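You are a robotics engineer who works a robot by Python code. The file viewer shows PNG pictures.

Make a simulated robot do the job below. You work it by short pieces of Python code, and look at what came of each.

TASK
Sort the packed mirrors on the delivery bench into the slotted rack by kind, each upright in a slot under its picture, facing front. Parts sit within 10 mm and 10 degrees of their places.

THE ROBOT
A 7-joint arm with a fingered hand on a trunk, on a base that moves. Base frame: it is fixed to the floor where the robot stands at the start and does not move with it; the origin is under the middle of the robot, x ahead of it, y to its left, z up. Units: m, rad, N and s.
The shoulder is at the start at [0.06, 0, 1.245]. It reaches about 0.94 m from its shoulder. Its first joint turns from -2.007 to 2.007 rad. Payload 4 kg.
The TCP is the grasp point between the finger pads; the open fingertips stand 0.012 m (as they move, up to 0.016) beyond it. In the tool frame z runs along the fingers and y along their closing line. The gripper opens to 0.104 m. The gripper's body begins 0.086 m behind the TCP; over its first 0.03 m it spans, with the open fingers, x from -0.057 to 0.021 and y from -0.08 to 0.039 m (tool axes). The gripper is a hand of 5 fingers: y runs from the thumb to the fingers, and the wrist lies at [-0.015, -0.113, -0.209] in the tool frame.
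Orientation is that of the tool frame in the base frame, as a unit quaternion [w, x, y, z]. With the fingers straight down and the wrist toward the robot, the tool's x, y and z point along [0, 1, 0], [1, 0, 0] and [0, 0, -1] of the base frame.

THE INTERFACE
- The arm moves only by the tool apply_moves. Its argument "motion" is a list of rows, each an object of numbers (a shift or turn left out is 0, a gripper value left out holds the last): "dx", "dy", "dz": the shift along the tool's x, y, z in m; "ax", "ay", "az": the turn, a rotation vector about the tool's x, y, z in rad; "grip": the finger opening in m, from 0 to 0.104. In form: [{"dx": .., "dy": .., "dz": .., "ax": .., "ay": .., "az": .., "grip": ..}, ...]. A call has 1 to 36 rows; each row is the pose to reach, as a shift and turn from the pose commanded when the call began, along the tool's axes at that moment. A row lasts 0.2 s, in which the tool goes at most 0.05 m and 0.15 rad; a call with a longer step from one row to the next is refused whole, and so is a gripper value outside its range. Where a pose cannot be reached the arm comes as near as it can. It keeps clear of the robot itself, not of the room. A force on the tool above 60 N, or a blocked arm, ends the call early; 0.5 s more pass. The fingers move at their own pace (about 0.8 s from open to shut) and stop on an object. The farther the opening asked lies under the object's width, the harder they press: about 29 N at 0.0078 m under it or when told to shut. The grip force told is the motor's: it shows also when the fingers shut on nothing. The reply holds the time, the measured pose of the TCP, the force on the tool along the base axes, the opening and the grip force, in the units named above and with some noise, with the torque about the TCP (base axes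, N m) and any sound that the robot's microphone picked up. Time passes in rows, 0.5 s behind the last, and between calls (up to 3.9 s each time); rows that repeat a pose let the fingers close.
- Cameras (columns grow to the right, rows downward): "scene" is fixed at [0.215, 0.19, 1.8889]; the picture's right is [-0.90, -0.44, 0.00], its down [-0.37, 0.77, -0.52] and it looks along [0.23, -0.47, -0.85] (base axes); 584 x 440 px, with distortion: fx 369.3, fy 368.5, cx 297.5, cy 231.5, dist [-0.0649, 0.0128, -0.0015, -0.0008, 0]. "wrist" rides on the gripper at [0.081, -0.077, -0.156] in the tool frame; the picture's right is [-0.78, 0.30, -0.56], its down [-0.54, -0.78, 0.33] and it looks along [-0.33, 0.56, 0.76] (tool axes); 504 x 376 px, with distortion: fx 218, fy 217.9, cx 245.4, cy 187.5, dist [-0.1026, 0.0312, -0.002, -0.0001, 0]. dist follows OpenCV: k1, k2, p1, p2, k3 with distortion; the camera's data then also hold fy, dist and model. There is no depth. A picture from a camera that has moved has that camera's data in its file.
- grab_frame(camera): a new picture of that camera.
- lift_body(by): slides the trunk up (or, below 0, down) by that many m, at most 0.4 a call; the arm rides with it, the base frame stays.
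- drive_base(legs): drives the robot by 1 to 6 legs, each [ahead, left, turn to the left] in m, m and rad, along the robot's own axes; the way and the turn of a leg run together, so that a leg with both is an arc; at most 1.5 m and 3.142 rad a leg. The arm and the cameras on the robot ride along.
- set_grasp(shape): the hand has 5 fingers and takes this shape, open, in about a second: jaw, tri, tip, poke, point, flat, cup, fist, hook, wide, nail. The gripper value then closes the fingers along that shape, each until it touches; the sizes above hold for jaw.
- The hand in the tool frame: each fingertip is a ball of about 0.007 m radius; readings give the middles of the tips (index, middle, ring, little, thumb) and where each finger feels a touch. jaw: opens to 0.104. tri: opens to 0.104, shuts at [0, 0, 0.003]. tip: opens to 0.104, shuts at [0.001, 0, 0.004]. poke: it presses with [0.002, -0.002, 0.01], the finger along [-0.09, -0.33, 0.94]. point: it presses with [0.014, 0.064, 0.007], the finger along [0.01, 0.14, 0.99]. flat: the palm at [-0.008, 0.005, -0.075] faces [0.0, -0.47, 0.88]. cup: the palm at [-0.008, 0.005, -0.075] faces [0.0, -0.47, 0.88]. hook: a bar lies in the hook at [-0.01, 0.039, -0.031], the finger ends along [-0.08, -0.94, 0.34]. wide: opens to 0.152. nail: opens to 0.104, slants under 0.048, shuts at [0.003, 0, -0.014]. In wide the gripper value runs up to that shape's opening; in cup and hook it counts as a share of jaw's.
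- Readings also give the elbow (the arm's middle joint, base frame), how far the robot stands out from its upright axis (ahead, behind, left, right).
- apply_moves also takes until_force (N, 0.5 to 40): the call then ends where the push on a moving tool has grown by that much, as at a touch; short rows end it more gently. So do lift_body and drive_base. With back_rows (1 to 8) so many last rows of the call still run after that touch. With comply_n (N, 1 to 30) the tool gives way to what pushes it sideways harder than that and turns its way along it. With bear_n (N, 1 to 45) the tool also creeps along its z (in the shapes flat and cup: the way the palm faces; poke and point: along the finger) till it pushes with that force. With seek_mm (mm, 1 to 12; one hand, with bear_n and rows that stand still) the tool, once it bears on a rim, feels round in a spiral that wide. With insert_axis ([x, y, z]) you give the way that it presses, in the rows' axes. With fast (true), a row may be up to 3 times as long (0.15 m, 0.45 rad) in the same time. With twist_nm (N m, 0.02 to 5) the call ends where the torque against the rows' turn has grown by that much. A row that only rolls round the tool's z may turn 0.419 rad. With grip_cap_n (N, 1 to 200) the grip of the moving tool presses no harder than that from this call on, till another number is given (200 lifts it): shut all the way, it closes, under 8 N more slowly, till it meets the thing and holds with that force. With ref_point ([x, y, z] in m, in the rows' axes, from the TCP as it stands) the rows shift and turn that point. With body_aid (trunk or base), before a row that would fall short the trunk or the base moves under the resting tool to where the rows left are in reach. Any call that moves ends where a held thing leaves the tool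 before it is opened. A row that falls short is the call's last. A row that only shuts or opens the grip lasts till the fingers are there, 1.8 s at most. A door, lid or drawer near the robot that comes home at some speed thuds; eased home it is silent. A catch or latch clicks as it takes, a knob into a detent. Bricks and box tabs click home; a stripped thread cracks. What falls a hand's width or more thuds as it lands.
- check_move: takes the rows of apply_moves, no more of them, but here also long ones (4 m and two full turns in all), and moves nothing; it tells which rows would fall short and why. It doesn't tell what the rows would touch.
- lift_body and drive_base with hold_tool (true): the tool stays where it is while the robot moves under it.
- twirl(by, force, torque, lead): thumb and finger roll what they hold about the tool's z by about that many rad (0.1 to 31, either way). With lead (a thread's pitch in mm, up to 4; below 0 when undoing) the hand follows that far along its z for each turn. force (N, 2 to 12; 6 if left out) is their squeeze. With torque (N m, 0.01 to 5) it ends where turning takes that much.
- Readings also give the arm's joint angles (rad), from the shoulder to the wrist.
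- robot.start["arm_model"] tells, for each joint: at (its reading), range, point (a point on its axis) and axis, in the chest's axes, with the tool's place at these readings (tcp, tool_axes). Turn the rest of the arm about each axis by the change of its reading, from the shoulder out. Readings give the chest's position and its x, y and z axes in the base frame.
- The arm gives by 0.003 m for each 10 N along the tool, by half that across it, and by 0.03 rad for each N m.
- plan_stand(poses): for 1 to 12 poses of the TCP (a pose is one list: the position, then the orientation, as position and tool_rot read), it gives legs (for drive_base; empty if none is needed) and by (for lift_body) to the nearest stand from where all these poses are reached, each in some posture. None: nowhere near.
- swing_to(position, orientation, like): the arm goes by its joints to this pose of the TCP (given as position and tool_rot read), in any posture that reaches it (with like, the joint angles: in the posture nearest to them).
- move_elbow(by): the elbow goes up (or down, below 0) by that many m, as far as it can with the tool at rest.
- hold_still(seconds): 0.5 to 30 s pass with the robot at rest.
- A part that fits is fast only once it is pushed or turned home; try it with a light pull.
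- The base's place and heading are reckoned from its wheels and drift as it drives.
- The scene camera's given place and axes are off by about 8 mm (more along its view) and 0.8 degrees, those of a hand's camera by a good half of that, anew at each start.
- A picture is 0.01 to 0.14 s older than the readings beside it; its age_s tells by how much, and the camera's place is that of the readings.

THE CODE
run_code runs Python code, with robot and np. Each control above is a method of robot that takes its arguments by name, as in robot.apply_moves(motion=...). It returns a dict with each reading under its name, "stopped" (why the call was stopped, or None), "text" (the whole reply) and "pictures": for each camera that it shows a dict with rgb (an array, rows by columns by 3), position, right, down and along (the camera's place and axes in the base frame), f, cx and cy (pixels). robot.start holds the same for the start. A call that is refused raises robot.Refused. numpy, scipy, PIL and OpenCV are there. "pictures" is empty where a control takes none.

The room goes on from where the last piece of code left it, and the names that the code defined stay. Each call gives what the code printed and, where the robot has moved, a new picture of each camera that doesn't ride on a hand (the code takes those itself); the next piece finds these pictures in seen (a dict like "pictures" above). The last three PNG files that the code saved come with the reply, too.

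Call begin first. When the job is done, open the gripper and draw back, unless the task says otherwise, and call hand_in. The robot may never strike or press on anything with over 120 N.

Request:
begin()

```text
The code runs in /workdir/runs/start0.
t: 0.0
position: [0.1869, -0.3531, 1.2245]
tool_rot: [0.0, 0.707, 0.707, 0.0]
contact_force: [-0.3, 0.6, 0.6]
ft_torque: [-0.01, -0.02, 0.01]
width: 0.1035
grip_force: 0.1
shape: jaw
fingertips: [[0.0062, 0.0586, 0.0028], [-0.011, 0.059, 0.005], [-0.0274, 0.0599, -0.0003], [-0.0432, 0.0574, -0.0182], [-0.0002, -0.0589, 0.0016]]
joint angles: [0.705, 0.243, -0.942, 1.88, 0.88, 1.311, -1.965]
elbow: [0.1237, -0.0544, 1.5846]
trunk travel left (down, up): [-0.825, 0.165]
robot x, y, heading: [0.0011, -0.0001, 0.003]
stands out: [0.276, 0.276, 0.276, 0.418]
chest position: [0.0005, -0.0008, 1.2445]
chest axes: [[1.0, 0.0, -0.0003], [0.0, 1.0, 0.0003], [0.0003, -0.0003, 1.0]]
at 0 s; pictures: scene
```

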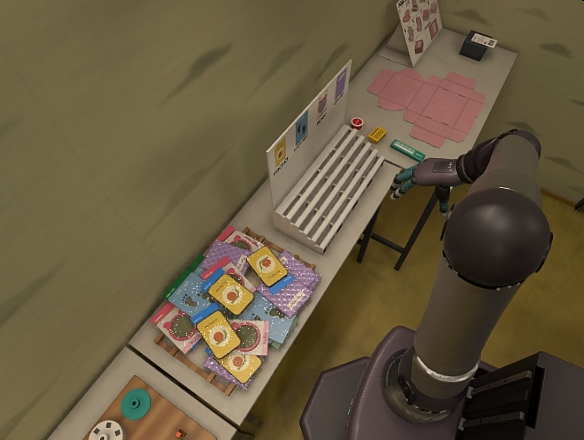

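```python
import numpy as np, cv2
from PIL import Image
print({k:v for k,v in robot.start.items() if k not in('pictures',)})
print(robot.start['pictures'].keys())
for c in ['scene','wrist']:
    r=robot.grab_frame(camera=c)
    p=r['pictures'][c]
    print({k:v for k,v in p.items() if k!='rgb'})
    im=Image.fromarray(p['rgb']); im=im.resize((im.width*3,im.height*3),Image.LANCZOS); im.save(c+'.png')
```

```text
{'stopped': None, 'text': 't: 0.0\nposition: [0.1869, -0.3531, 1.2245]\ntool_rot: [0.0, 0.707, 0.707, 0.0]\ncontact_force: [-0.3, 0.6, 0.6]\nft_torque: [-0.01, -0.02, 0.01]\nwidth: 0.1035\ngrip_force: 0.1\nshape: jaw\nfingertips: [[0.0062, 0.0586, 0.0028], [-0.011, 0.059, 0.005], [-0.0274, 0.0599, -0.0003], [-0.0432, 0.0574, -0.0182], [-0.0002, -0.0589, 0.0016]]\njoint angles: [0.705, 0.243, -0.942, 1.88, 0.88, 1.311, -1.965]\nelbow: [0.1237, -0.0544, 1.5846]\ntrunk travel left (down, up): [-0.825, 0.165]\nrobot x, y, heading: [0.0011, -0.0001, 0.003]\nstands out: [0.276, 0.276, 0.276, 0.418]\nchest position: [0.0005, -0.0008, 1.2445]\nchest axes: [[1.0, 0.0, -0.0003], [0.0, 1.0, 0.0003], [0.0003, -0.0003, 1.0]]', 't': 0.0, 'position': [0.1869, -0.3531, 1.2245], 'tool_rot': [0.0, 0.707, 0.707, 0.0], 'contact_force': [-0.3, 0.6, 0.6], 'ft_torque': [-0.01, -0.02, 0.01], 'width': 0.1035, 'grip_force': 0.1, 'shape': 'jaw', 'fingertips': [[0.0062, 0.0586, 0.0028], [-0.011, 0.059, 0.005], [-0.0274, 0.0599, -0.0003], [-0.0432, 0.0574, -0.0182], [-0.0002, -0.0589, 0.0016]], 'joint angles': [0.705, 0.243, -0.942, 1.88, 0.88, 1.311, -1.965], 'elbow': [0.1237, -0.0544, 1.5846], 'trunk travel left (down, up)': [-0.825, 0.165], 'robot x, y, heading': [0.0011, -0.0001, 0.003], 'stands out': [0.276, 0.276, 0.276, 0.418], 'chest position': [0.0005, -0.0008, 1.2445], 'chest axes':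 [[1.0, 0.0, -0.0003], [0.0, 1.0, 0.0003], [0.0003, -0.0003, 1.0]], 'arm_model': {'at': [0.70564, 0.24243, -0.943, 1.87902, 0.8793, 1.31039, -1.96594], 'range': [[-1.95477, 1.95477], [-0.31416, 2.70526], [-2.56563, 2.56563], [0.03491, 2.6529], [-2.86234, 2.86234], [-2.00713, 2.00713], [-3.00197, 3.00197]], 'point': [[0.0597, 0.0004, -0.0999], [0.0596, 0.0004, 0.0001], [0.0788, -0.0159, 0.1021], [0.1235, -0.054, 0.3399], [0.1076, -0.1539, 0.2919], [0.0739, -0.3663, 0.1899], [0.116, -0.3663, 0.134]], 'axis': [[0.0003, -0.0003, -1.0], [0.6485, 0.7612, -0.0001], [0.1825, -0.1554, 0.9709], [0.979, -0.0624, -0.194], [-0.1418, -0.8923, -0.4286], [0.737, -0.3842, 0.556], [0.602, -0.0007, -0.7985]], 'slides': [False, False, False, False, False, False, False], 'tcp': [0.1874, -0.3515, -0.0193], 'tool_axes': [[-0.0003, 1.0, -0.0011], [1.0, 0.0003, 0.0002], [0.0002, -0.0011, -1.0]]}}
dict_keys(['scene', 'wrist'])
{'position': array([0.215 , 0.19  , 1.8889]), 'right': array([-0.8993, -0.4374,  0.    ]), 'down': array([-0.3728,  0.7665, -0.523 ]), 'along': array([ 0.2287, -0.4703, -0.8524]), 'f': 369.3, 'cx': 297.5, 'cy': 231.5, 'fy': 368.5, 'dist': array([-0.0649,  0.0128, -0.0015, -0.0008,  0.    ]), 'model': 'radial', 'age_s': 0.029}
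{'position': array([ 0.1116, -0.2701,  1.3808]), 'right': array([ 0.298 , -0.7756,  0.5565]), 'down': array([-0.7762, -0.5363, -0.3317]), 'along': array([ 0.5557, -0.3331, -0.7618]), 'f': 218.0, 'cx': 245.4, 'cy': 187.5, 'fy': 217.9, 'dist': array([-1.026e-01,  3.120e-02, -2.000e-03, -1.000e-04,  0.000e+00]), 'model': 'radial', 'age_s': 0.049}
at 0 s; pictures: scene.png, wrist.png
```

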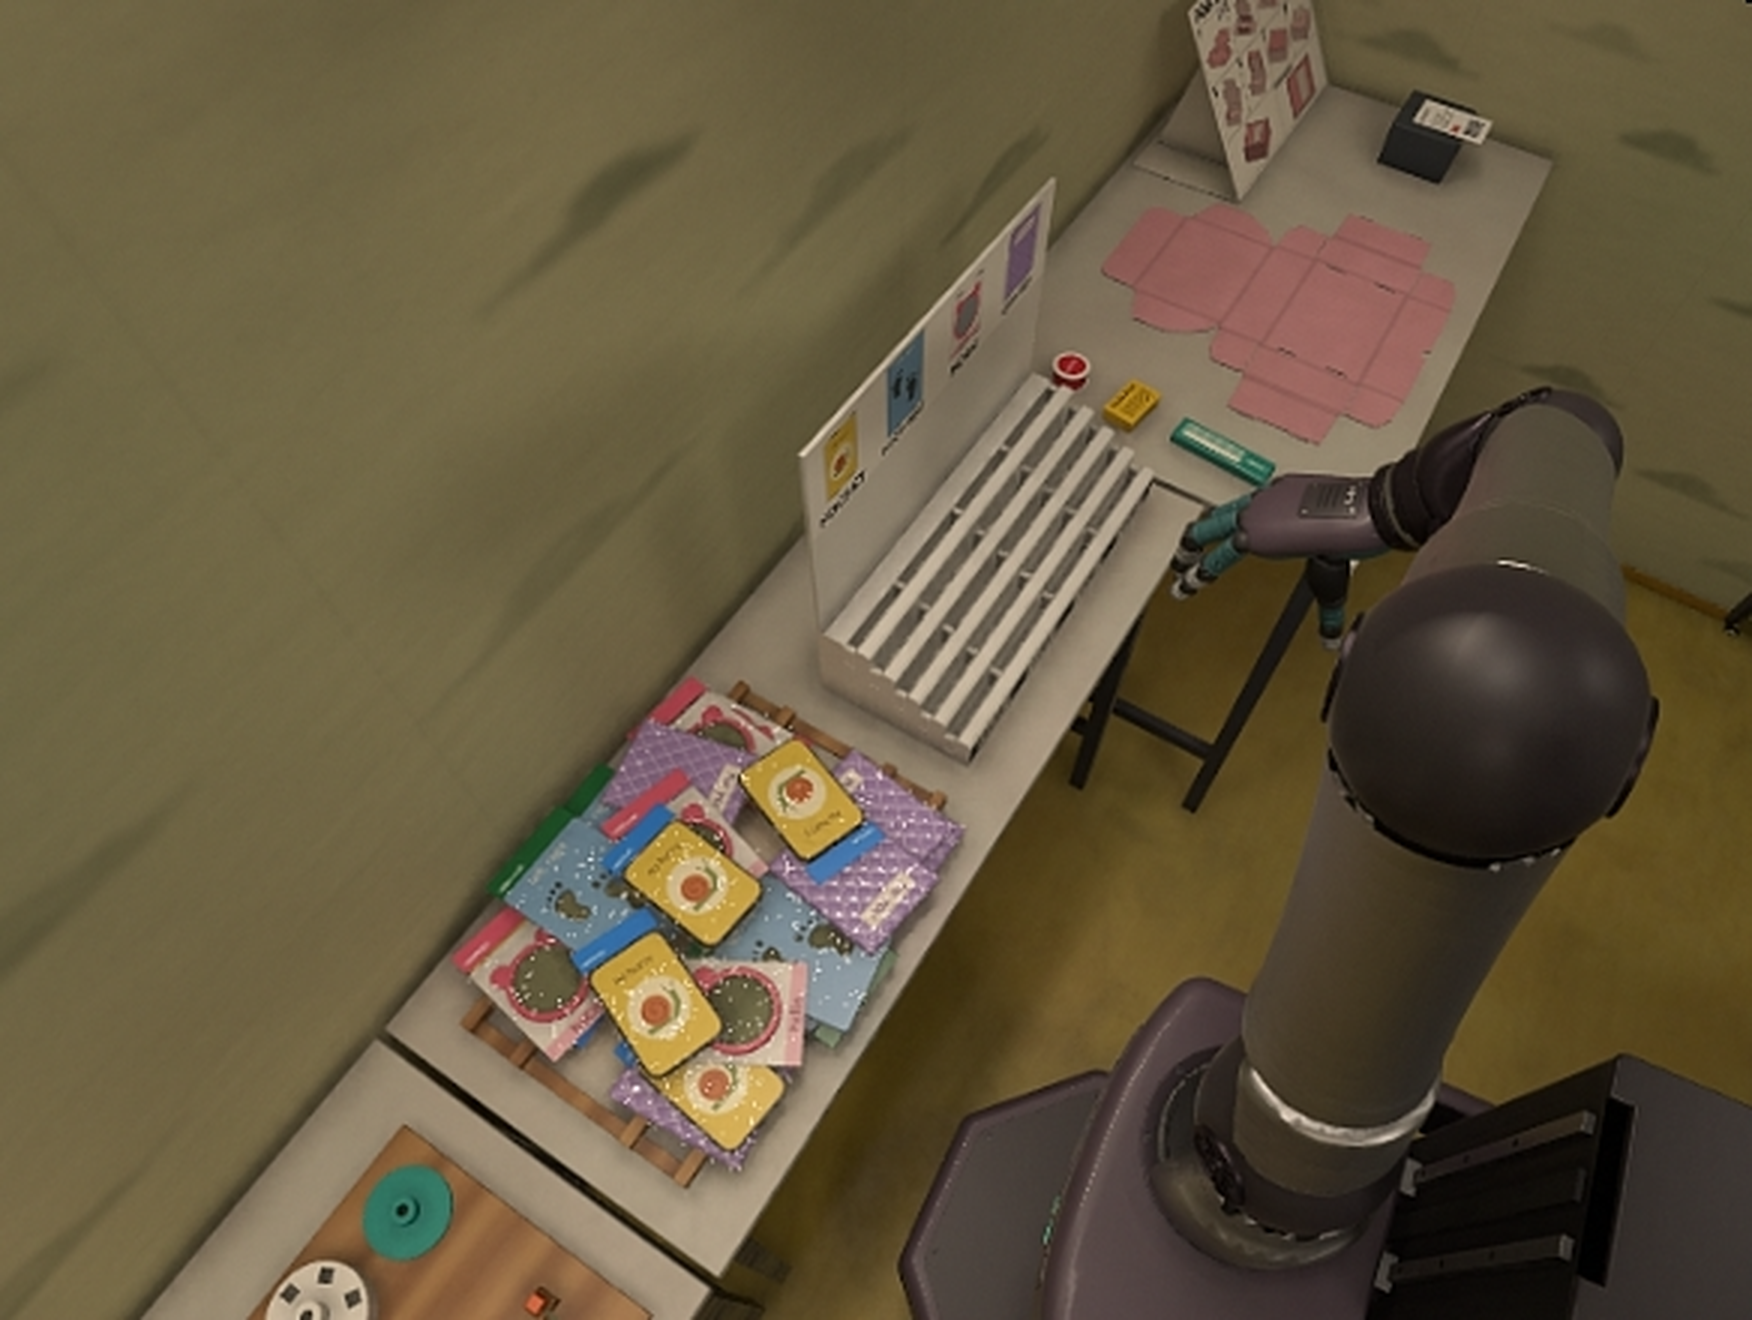

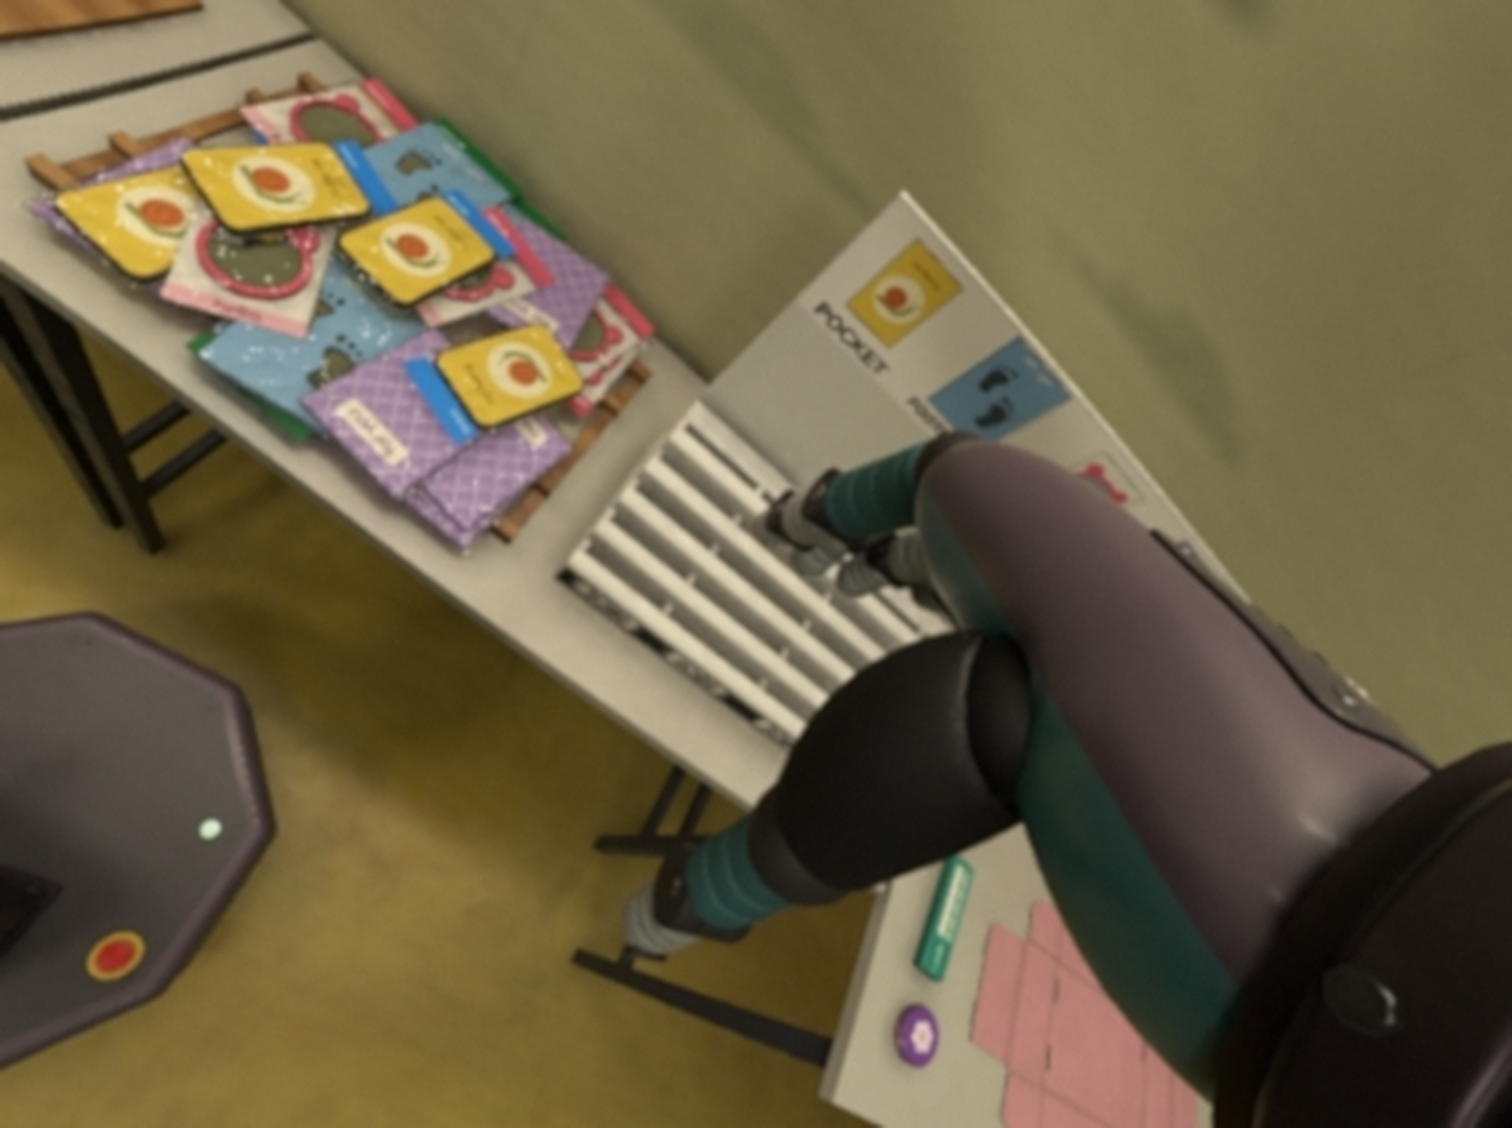

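```python
import time
lib = r'''
import numpy as np, cv2, pickle
from PIL import Image, ImageDraw
from scipy.spatial.transform import Rotation as Rot
def q2R(q): return Rot.from_quat([q[1],q[2],q[3],q[0]]).as_matrix()
def R2q(R):
    q=Rot.from_matrix(R).as_quat(); return [float(q[3]),float(q[0]),float(q[1]),float(q[2])]
def Kof(p): return np.array([[p['f'],0,p['cx']],[0,p.get('fy',p['f']),p['cy']],[0,0,1.]])
def Rc(p):
    M=np.stack([p['right'],p['down'],p['along']],1)
    u,s,vt=np.linalg.svd(M); return u@vt
def ray(p,uv):
    uv=np.array(uv,float).reshape(-1,1,2)
    n=cv2.undistortPointsIter(uv,Kof(p),np.array(p['dist'],float),None,None,(cv2.TERM_CRITERIA_COUNT|cv2.TERM_CRITERIA_EPS,50,1e-9)).reshape(-1,2)
    d=np.c_[n,np.ones(len(n))]@Rc(p).T
    d/=np.linalg.norm(d,axis=1,keepdims=True)
    return d if len(d)>1 else d[0]
def proj(p,X):
    X=np.array(X,float).reshape(-1,3)
    c=(X-p['position'])@Rc(p)
    uv,_=cv2.projectPoints(c,np.zeros(3),np.zeros(3),Kof(p),np.array(p['dist'],float))
    uv=uv.reshape(-1,2)
    return uv if len(uv)>1 else uv[0]
def onz(p,uv,z):
    d=ray(p,uv); o=np.array(p['position'])
    if d.ndim==1: return o+d*(z-o[2])/d[2]
    return o+d*((z-o[2])/d[:,2])[:,None]
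def onplane(p,uv,p0,n):
    d=np.atleast_2d(ray(p,uv)); o=np.array(p['position']); n=np.array(n,float)
    t=((np.array(p0)-o)@n)/(d@n); X=o+d*t[:,None]
    return X if len(X)>1 else X[0]
def tri(obs):
    A=np.zeros((3,3));b=np.zeros(3)
    for p,uv in obs:
        d=ray(p,uv);M=np.eye(3)-np.outer(d,d);A+=M;b+=M@p['position']
    X=np.linalg.solve(A,b)
    e=[float(np.linalg.norm(proj(p,X)-uv)) for p,uv in obs]
    return X,np.round(e,1)
def save(p,name,s=3,box=None,grid=False):
    im=Image.fromarray(p['rgb'] if isinstance(p,dict) else p)
    x0=y0=0
    if box: im=im.crop(box); x0,y0=box[:2]
    im=im.resize((int(im.width*s),int(im.height*s)),Image.BICUBIC)
    im.save(name)
    return im
'''
open('lib.py','w').write(lib); exec(lib)
S0=robot.start['pictures']['scene']; W0=robot.start['pictures']['wrist']
def u3(x,y): return ((x+.5)/3-.5,(y+.5)/3-.5)
for nm,a,b in [('board top left',(802,455),(903,190)),('rack front left top',(965,748),(567,560)),('rack back left top',(825,635),(695,402)),('Y1',(800,790),(521,372)),('Y2',(693,886),(412,248)),('Y3',(655,1010),(268,181)),('Y4',(713,1083),(160,215)),('tray corner',(683,1180),(33,160)),('tray c2',(740,685),(645,370)),('table corner',(388,1030),(317,40))]:
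    print(nm,tri([(S0,u3(*a)),(W0,u3(*b))]))
save(S0,'a.png',6,(135,215,335,405))
```

```text
board top left (array([ 0.56961005, -0.36352198,  1.20632508]), array([0.7, 0.9]))
rack front left top (array([ 0.39010819, -0.34558691,  0.86481106]), array([1.5, 1.8]))
rack back left top (array([ 0.56368283, -0.3650189 ,  0.94050454]), array([1.1, 1.2]))
Y1 (array([ 0.51885341, -0.22045457,  0.88074587]), array([1.1, 1.3]))
Y2 (array([ 0.55988115, -0.08161022,  0.88537969]), array([1.5, 1.7]))
Y3 (array([0.53123611, 0.03558706, 0.87778863]), array([1.4, 1.6]))
Y4 (array([0.45359432, 0.06647024, 0.86087905]), array([1.5, 1.9]))
tray corner (array([0.43963658, 0.14833131, 0.84533889]), array([0.9, 1.4]))
tray c2 (array([ 0.65036431, -0.31796638,  0.84848913]), array([1.2, 1.2]))
table corner (array([0.77025389, 0.159798  , 0.82583806]), array([0.8, 0.8]))
at 0 s; pictures: a.png
```

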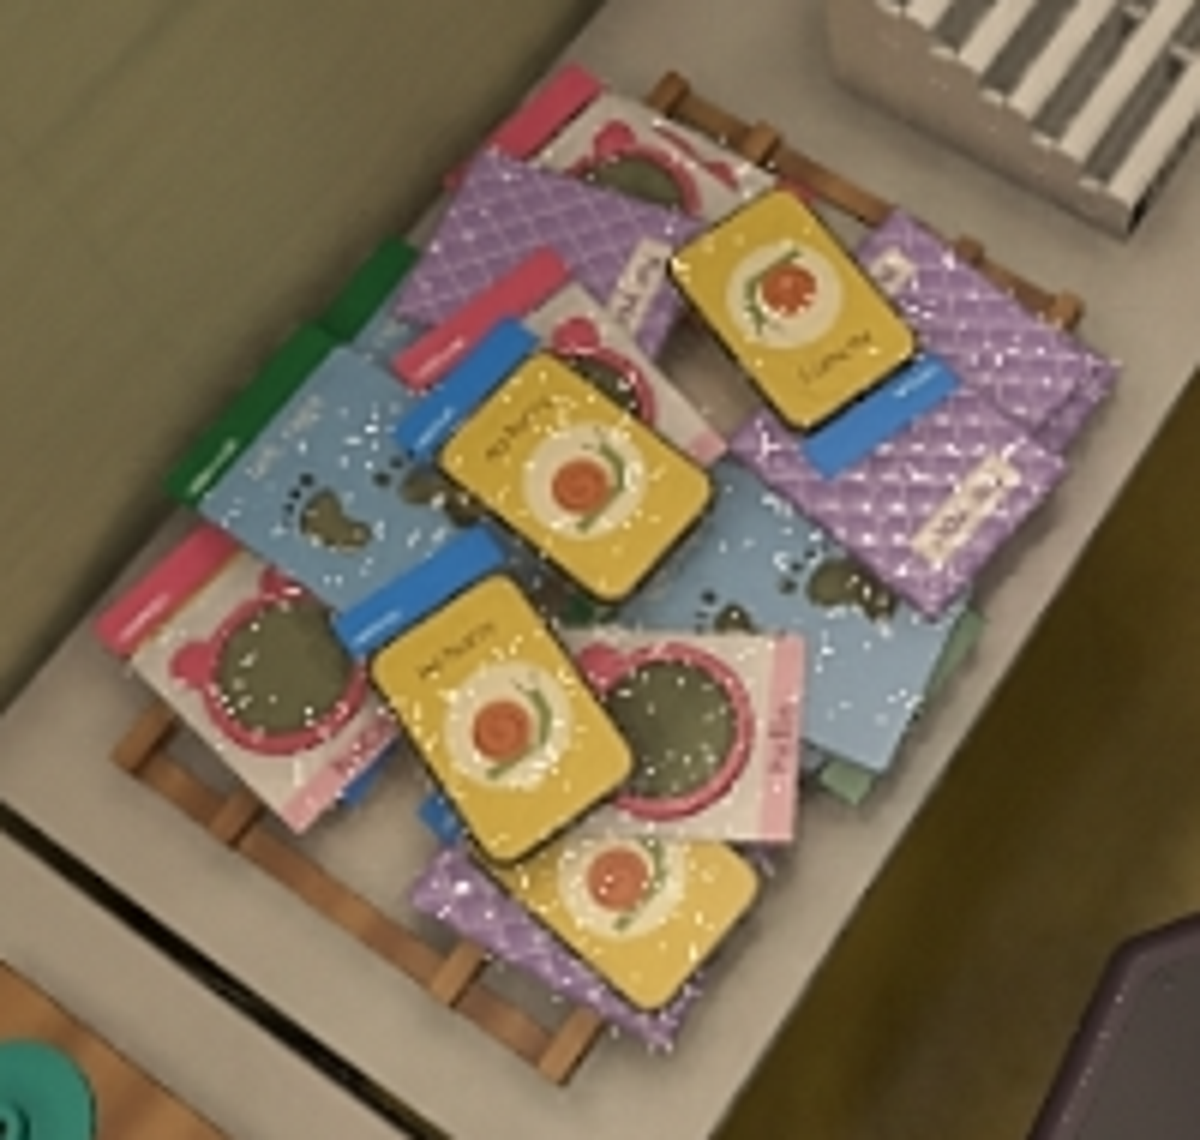

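```python
lib2 = r'''
from scipy.optimize import least_squares
np.set_printoptions(precision=4,suppress=True,linewidth=160)
ST={'r':robot.start}
def upd(r):
    if 'position' in r: ST['r']=r
    return r
def cur():
    r=ST['r']; return np.array(r['position']),q2R(r['tool_rot'])
def brief(r=None):
    r=r or ST['r']
    print('t',r['t'],'pos',r['position'],'F',r['contact_force'],'w',r['width'],'gf',r['grip_force'],'q',r['joint angles'],'stop',r['stopped'])
    known=('t:','position:','tool_rot:','contact_force:','ft_torque:','width:','grip_force:','shape:','fingertips:','joint angles:','elbow:','trunk travel','robot x, y','stands out','chest ')
    for l in r['text'].split('\n'):
        if not l.startswith(known): print('   ',l)
R0=np.array([[0,1,0],[1,0,0],[0,0,-1.]])
def Rx(a): return Rot.from_rotvec([np.radians(a),0,0]).as_matrix()
def Ry(a): return Rot.from_rotvec([0,np.radians(a),0]).as_matrix()
def Rz(a): return Rot.from_rotvec([0,0,np.radians(a)]).as_matrix()
def row(p0,Ra,p,R,grip=None):
    d=Ra.T@(np.array(p)-p0); a=Rot.from_matrix(Ra.T@R).as_rotvec()
    o=dict(dx=float(d[0]),dy=float(d[1]),dz=float(d[2]),ax=float(a[0]),ay=float(a[1]),az=float(a[2]))
    if grip is not None: o['grip']=float(grip)
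    return o
def interp(p0,Ra,p,R,ds=0.04,da=0.12):
    p=np.array(p,float); a=Rot.from_matrix(Ra.T@R).as_rotvec()
    n=int(max(1,np.ceil(np.linalg.norm(p-p0)/ds),np.ceil(np.linalg.norm(a)/da)))
    return [(p0+(p-p0)*i/n,Ra@Rot.from_rotvec(a*i/n).as_matrix()) for i in range(1,n+1)]
def chk(wps):
    p0,Ra=cur()
    r=robot.check_move(motion=[row(p0,Ra,p,R) for p,R in wps]); return r
def path(wps,ds=0.04,da=0.12,grip=None,**kw):
    p0,Ra=cur(); L=[]; pp,RR=p0,Ra
    for p,R in wps:
        L+=interp(pp,RR,p,R,ds,da); pp,RR=np.array(p,float),R
    while L:
        n=len(L) if len(L)<=36 else 30
        c,L=L[:n],L[n:]
        r=upd(robot.apply_moves(motion=[row(p0,Ra,p,R,grip) for p,R in c],**kw))
        if r['stopped']: return r
        p0,Ra=c[-1]
    return r
def go(p,R=None,**kw):
    if R is None: R=cur()[1]
    return path([(p,R)],**kw)
def rel(d,**kw):
    p,R=cur(); return go(p+np.array(d),R,**kw)
def grab(c='wrist'):
    r=robot.grab_frame(camera=c); p=r['pictures'][c]
    if 'position' in r: upd(r)
    p['tp'],p['tR']=cur(); return p
W0=robot.start['pictures']['wrist']
_p,_R=np.array(robot.start['position']),q2R(robot.start['tool_rot'])
CAMp=_R.T@(W0['position']-_p); CAMR=_R.T@Rc(W0)
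def campose(c,target,downhint):
    c=np.array(c,float); a=np.array(target)-c; a/=np.linalg.norm(a)
    d=np.array(downhint,float); d-=a*(d@a); d/=np.linalg.norm(d)
    R=np.stack([np.cross(d,a),d,a],1)@CAMR.T
    return c-R@CAMp,R
AM=robot.start['arm_model']
_at=np.array(AM['at']);_pt=np.array(AM['point']);_ax=np.array(AM['axis']);_ax/=np.linalg.norm(_ax,axis=1,keepdims=True)
QR=np.array(AM['range'])
def _rot(a,t):
    K=np.array([[0,-a[2],a[1]],[a[2],0,-a[0]],[-a[1],a[0],0]]); return np.eye(3)+np.sin(t)*K+(1-np.cos(t))*K@K
def fk(q,chest=None):
    if chest is None: chest=(np.array(ST['r']['chest position']),np.array(ST['r']['chest axes']).T)
    t,R=chest; pts=[]
    for i in range(7):
        pts.append(R@_pt[i]+t)
        Ri=_rot(_ax[i],q[i]-_at[i]); t=t+R@(_pt[i]-Ri@_pt[i]); R=R@Ri
    return R@np.array(AM['tcp'])+t,R@np.array(AM['tool_axes']).T,np.array(pts)
def ik(p,R,q0,chest=None,marg=0.05,w=0.003):
    q0=np.clip(q0,QR[:,0]+marg+1e-4,QR[:,1]-marg-1e-4)
    def f(q):
        pp,RR,_=fk(q,chest); return np.r_[pp-p,0.3*Rot.from_matrix(RR.T@R).as_rotvec(),w*(q-q0)]
    s=least_squares(f,q0,bounds=(QR[:,0]+marg,QR[:,1]-marg),max_nfev=60)
    return s.x,np.linalg.norm(s.fun[:6])
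'''
open('lib2.py','w').write(lib2); exec(lib2)
print(CAMp,CAMR)
p,R=campose([0.50,-0.08,1.27],[0.57,-0.08,0.85],[-0.8,-0.55,0])
print(p,R); print(chk([(p+[0,0,0.1],R),(p,R)])['text'])
print(ik(p,R,_at))
```

```text
[ 0.083  -0.0753 -0.1563] [[-0.7756 -0.5362 -0.3331]
 [ 0.298  -0.7762  0.5557]
 [-0.5565  0.3317  0.7618]]
[ 0.5002 -0.1015  1.0789] [[-0.0582  0.8875 -0.4571]
 [ 0.9429  0.1993  0.2669]
 [ 0.328  -0.4154 -0.8485]]
every row is in reach
fingertips at the last pose, as now bent (base frame): [[0.551, -0.082, 1.055], [0.552, -0.098, 1.048], [0.555, -0.115, 1.046], [0.563, -0.135, 1.058], [0.448, -0.112, 1.102]]
(array([-0.0491,  0.7476, -0.6625,  1.6306,  0.942 ,  1.1183, -1.0414]), np.float64(5.8864122786844044e-05))
at 0 s; pictures: scene
```

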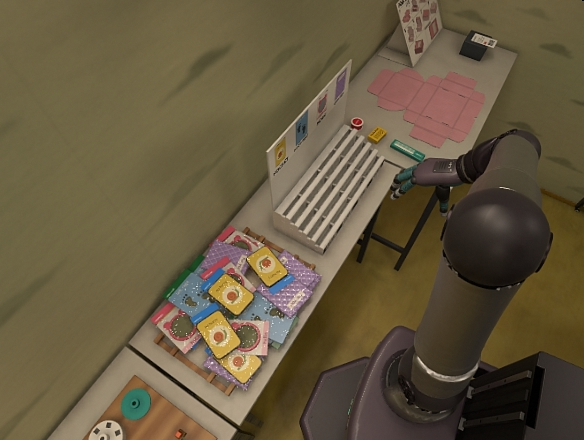

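```python
brief(path([([0.33,-0.12,1.2],R),(p,R)]))
V={}
V['p1']=grab(); save(V['p1'],'a.png',3)
print(V['p1']['tR'].T@(V['p1']['position']-V['p1']['tp']))
p2,R2=campose([0.50,0.06,1.2],[0.57,0.0,0.85],[-0.8,-0.55,0])
brief(go(p2,R2))
V['p2']=grab(); save(V['p2'],'b.png',3)
print(V['p2']['tR'].T@(V['p2']['position']-V['p2']['tp']))
```

```text
t 3.9 pos [0.5004, -0.1029, 1.0805] F [-0.1, -0.4, -0.6] w 0.1036 gf 0.0 q [0.108, 0.681, -0.431, 1.632, 0.782, 1.025, -0.956] stop None
    joints allow a turn about the tool's z of: [2.618, -1.745]
[ 0.0818 -0.0766 -0.1563]
t 5.2 pos [0.5075, 0.0109, 1.0171] F [0.3, 0.4, 0.1] w 0.1036 gf 0.0 q [-0.206, 0.698, -0.4, 1.801, 0.803, 0.641, -0.764] stop None
    joints allow a turn about the tool's z of: [2.618, -2.443]
[ 0.0815 -0.0782 -0.1556]
at 5 s; pictures: scene, a.png, b.png
```

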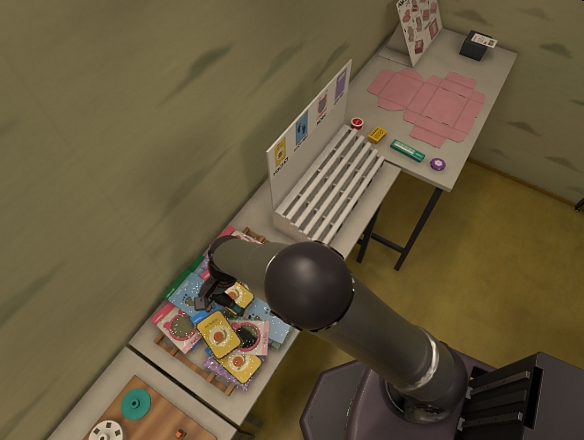

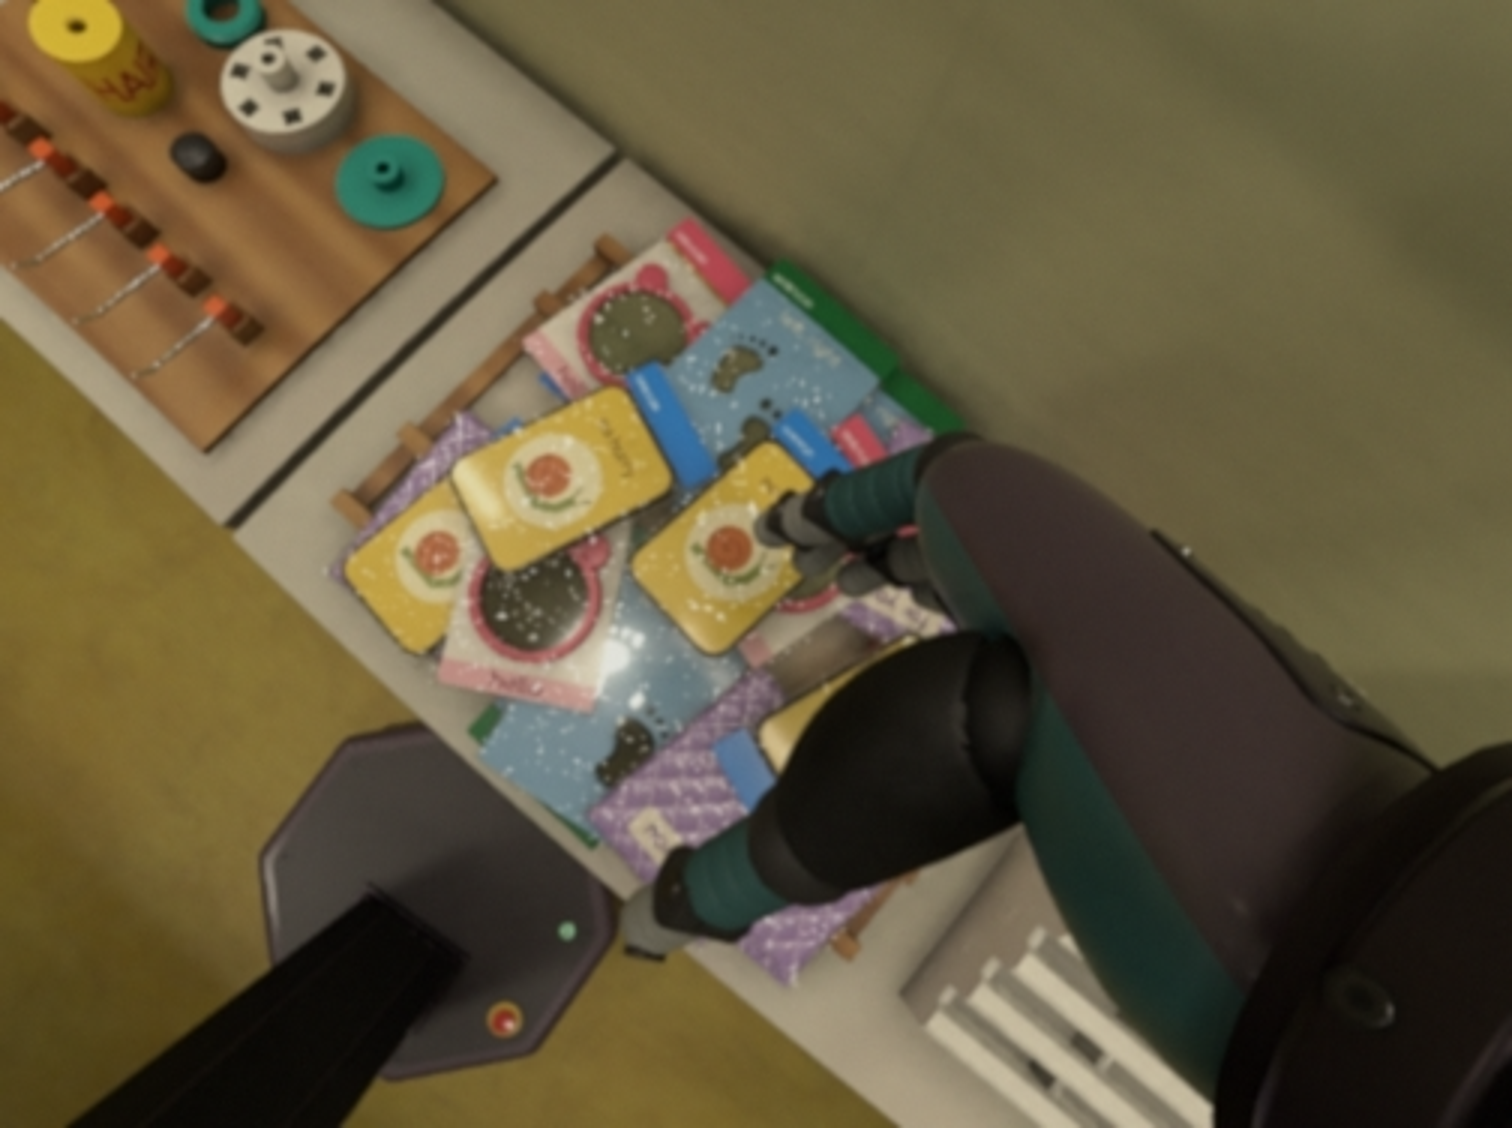

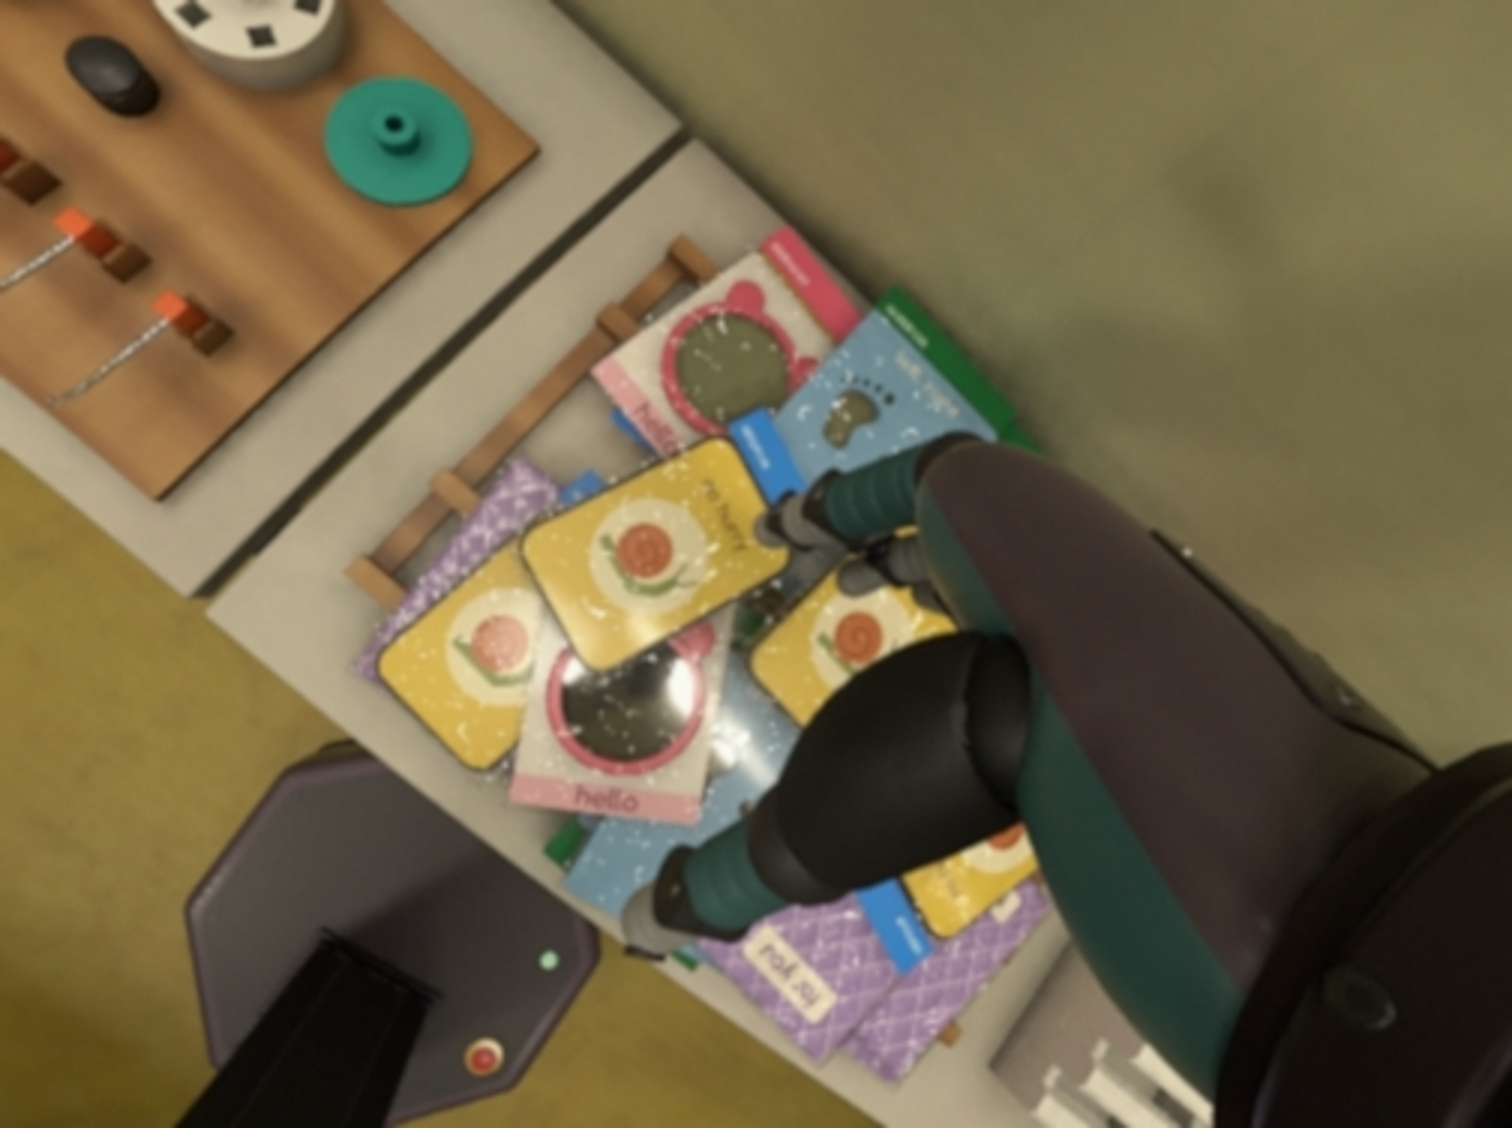

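```python
CAMp=np.array([0.0813,-0.0772,-0.156])
def camaim(c,target,downhint,uv=(200,130)):
    # put target at pixel uv
    p,R=campose(c,target,downhint)
    Rcam=R@CAMR
    d=np.array([(uv[0]-245.4)/218,(uv[1]-187.5)/218,1]); d/=np.linalg.norm(d)
    v=np.cross(d,[0,0,1]); Q=Rot.from_rotvec(v/np.linalg.norm(v)*np.arcsin(np.linalg.norm(v))).as_matrix()
    R=Rcam@Q@CAMR.T
    return np.array(c)-R@CAMp,R
for c,t in [([0.22,-0.05,1.08],[0.5,-0.05,0.86]),([0.27,-0.35,1.15],[0.47,-0.45,0.9]),([0.33,-0.5,1.2],[0.48,-0.55,0.9])]:
    p,R=camaim(c,t,[-0.5,-0.5,-0.7]); print(p,R[:,2]); print(chk([(p,R)])['text']); q,e=ik(p,R,ST['r']['joint angles']); print(q,e,fk(q)[2][[3,5]])
```

```text
[ 0.3214 -0.1218  0.9335] [ 0.1829  0.0843 -0.9795]
every row is in reach
fingertips at the last pose, as now bent (base frame): [[0.378, -0.12, 0.939], [0.378, -0.136, 0.937], [0.377, -0.154, 0.939], [0.371, -0.17, 0.956], [0.262, -0.119, 0.918]]
[ 0.0877  1.2264 -0.7134  2.4876  2.4296  1.5718 -2.6956] 0.000206031604865496 [[ 0.3901 -0.0276  1.3617]
 [ 0.1713 -0.1485  1.1168]]
[ 0.3141 -0.4656  1.0031] [-0.0366 -0.0994 -0.9944]
every row is in reach
fingertips at the last pose, as now bent (base frame): [[0.369, -0.478, 0.997], [0.365, -0.495, 0.998], [0.36, -0.511, 1.004], [0.354, -0.522, 1.024], [0.255, -0.449, 0.999]]
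[ 0.8033  0.8679 -0.5834  1.7362  1.6136  0.7978 -2.1684] 0.00015596873811155474 [[ 0.2474 -0.1908  1.4702]
 [ 0.209  -0.4255  1.2134]]
[ 0.3532 -0.5957  1.0351] [-0.2501 -0.0224 -0.968 ]
every row is in reach
fingertips at the last pose, as now bent (base frame): [[0.406, -0.6, 1.016], [0.404, -0.617, 1.016], [0.403, -0.633, 1.021], [0.403, -0.647, 1.04], [0.293, -0.587, 1.046]]
[ 1.0113  1.1361 -0.4441  0.8746  0.8447  1.0471 -1.4198] 0.00011294639943883 [[ 0.2304 -0.2677  1.3914]
 [ 0.2947 -0.5881  1.2661]]
at 5 s; pictures: scene
```

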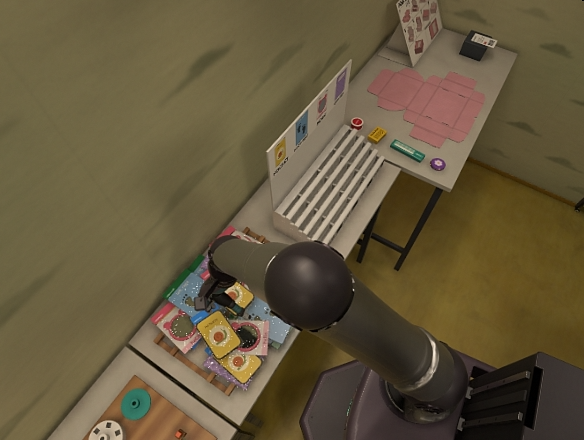

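```python
for nm,fn,(c,t) in zip(['p3','r1','r2'],'abc',[([0.22,-0.05,1.08],[0.5,-0.05,0.86]),([0.27,-0.35,1.15],[0.47,-0.45,0.9]),([0.33,-0.5,1.2],[0.48,-0.55,0.9])]):
    p,R=camaim(c,t,[-0.5,-0.5,-0.7]); brief(go(p,R)); V[nm]=grab(); save(V[nm],fn+'.png',3)
```

```text
t 7.6 pos [0.3322, -0.1134, 0.9369] F [0.1, -0.6, 0.2] w 0.1036 gf 0.1 q [0.358, 0.97, -0.426, 2.485, 2.372, 1.222, -2.909] stop None
    out of reach, approached as far as the arm can: row 7 (row 7: the arm would meet the robot's body; short by 0.016 m and 0.035 rad)
    joints allow a turn about the tool's z of: [0.0, -0.873]
t 10.6 pos [0.3145, -0.4683, 1.0053] F [0.3, -0.1, 0.0] w 0.1036 gf 0.1 q [0.644, 0.963, -0.815, 1.74, 1.733, 0.949, -2.147] stop None
    joints allow a turn about the tool's z of: [6.283, -2.793]
t 11.9 pos [0.3518, -0.5926, 1.0339] F [-0.3, -0.5, 0.7] w 0.1036 gf 0.1 q [0.838, 1.244, -0.913, 0.908, 1.299, 1.21, -1.538] stop None
    joints allow a turn about the tool's z of: [2.618, -0.524]
at 12 s; pictures: scene, a.png, b.png, c.png
```

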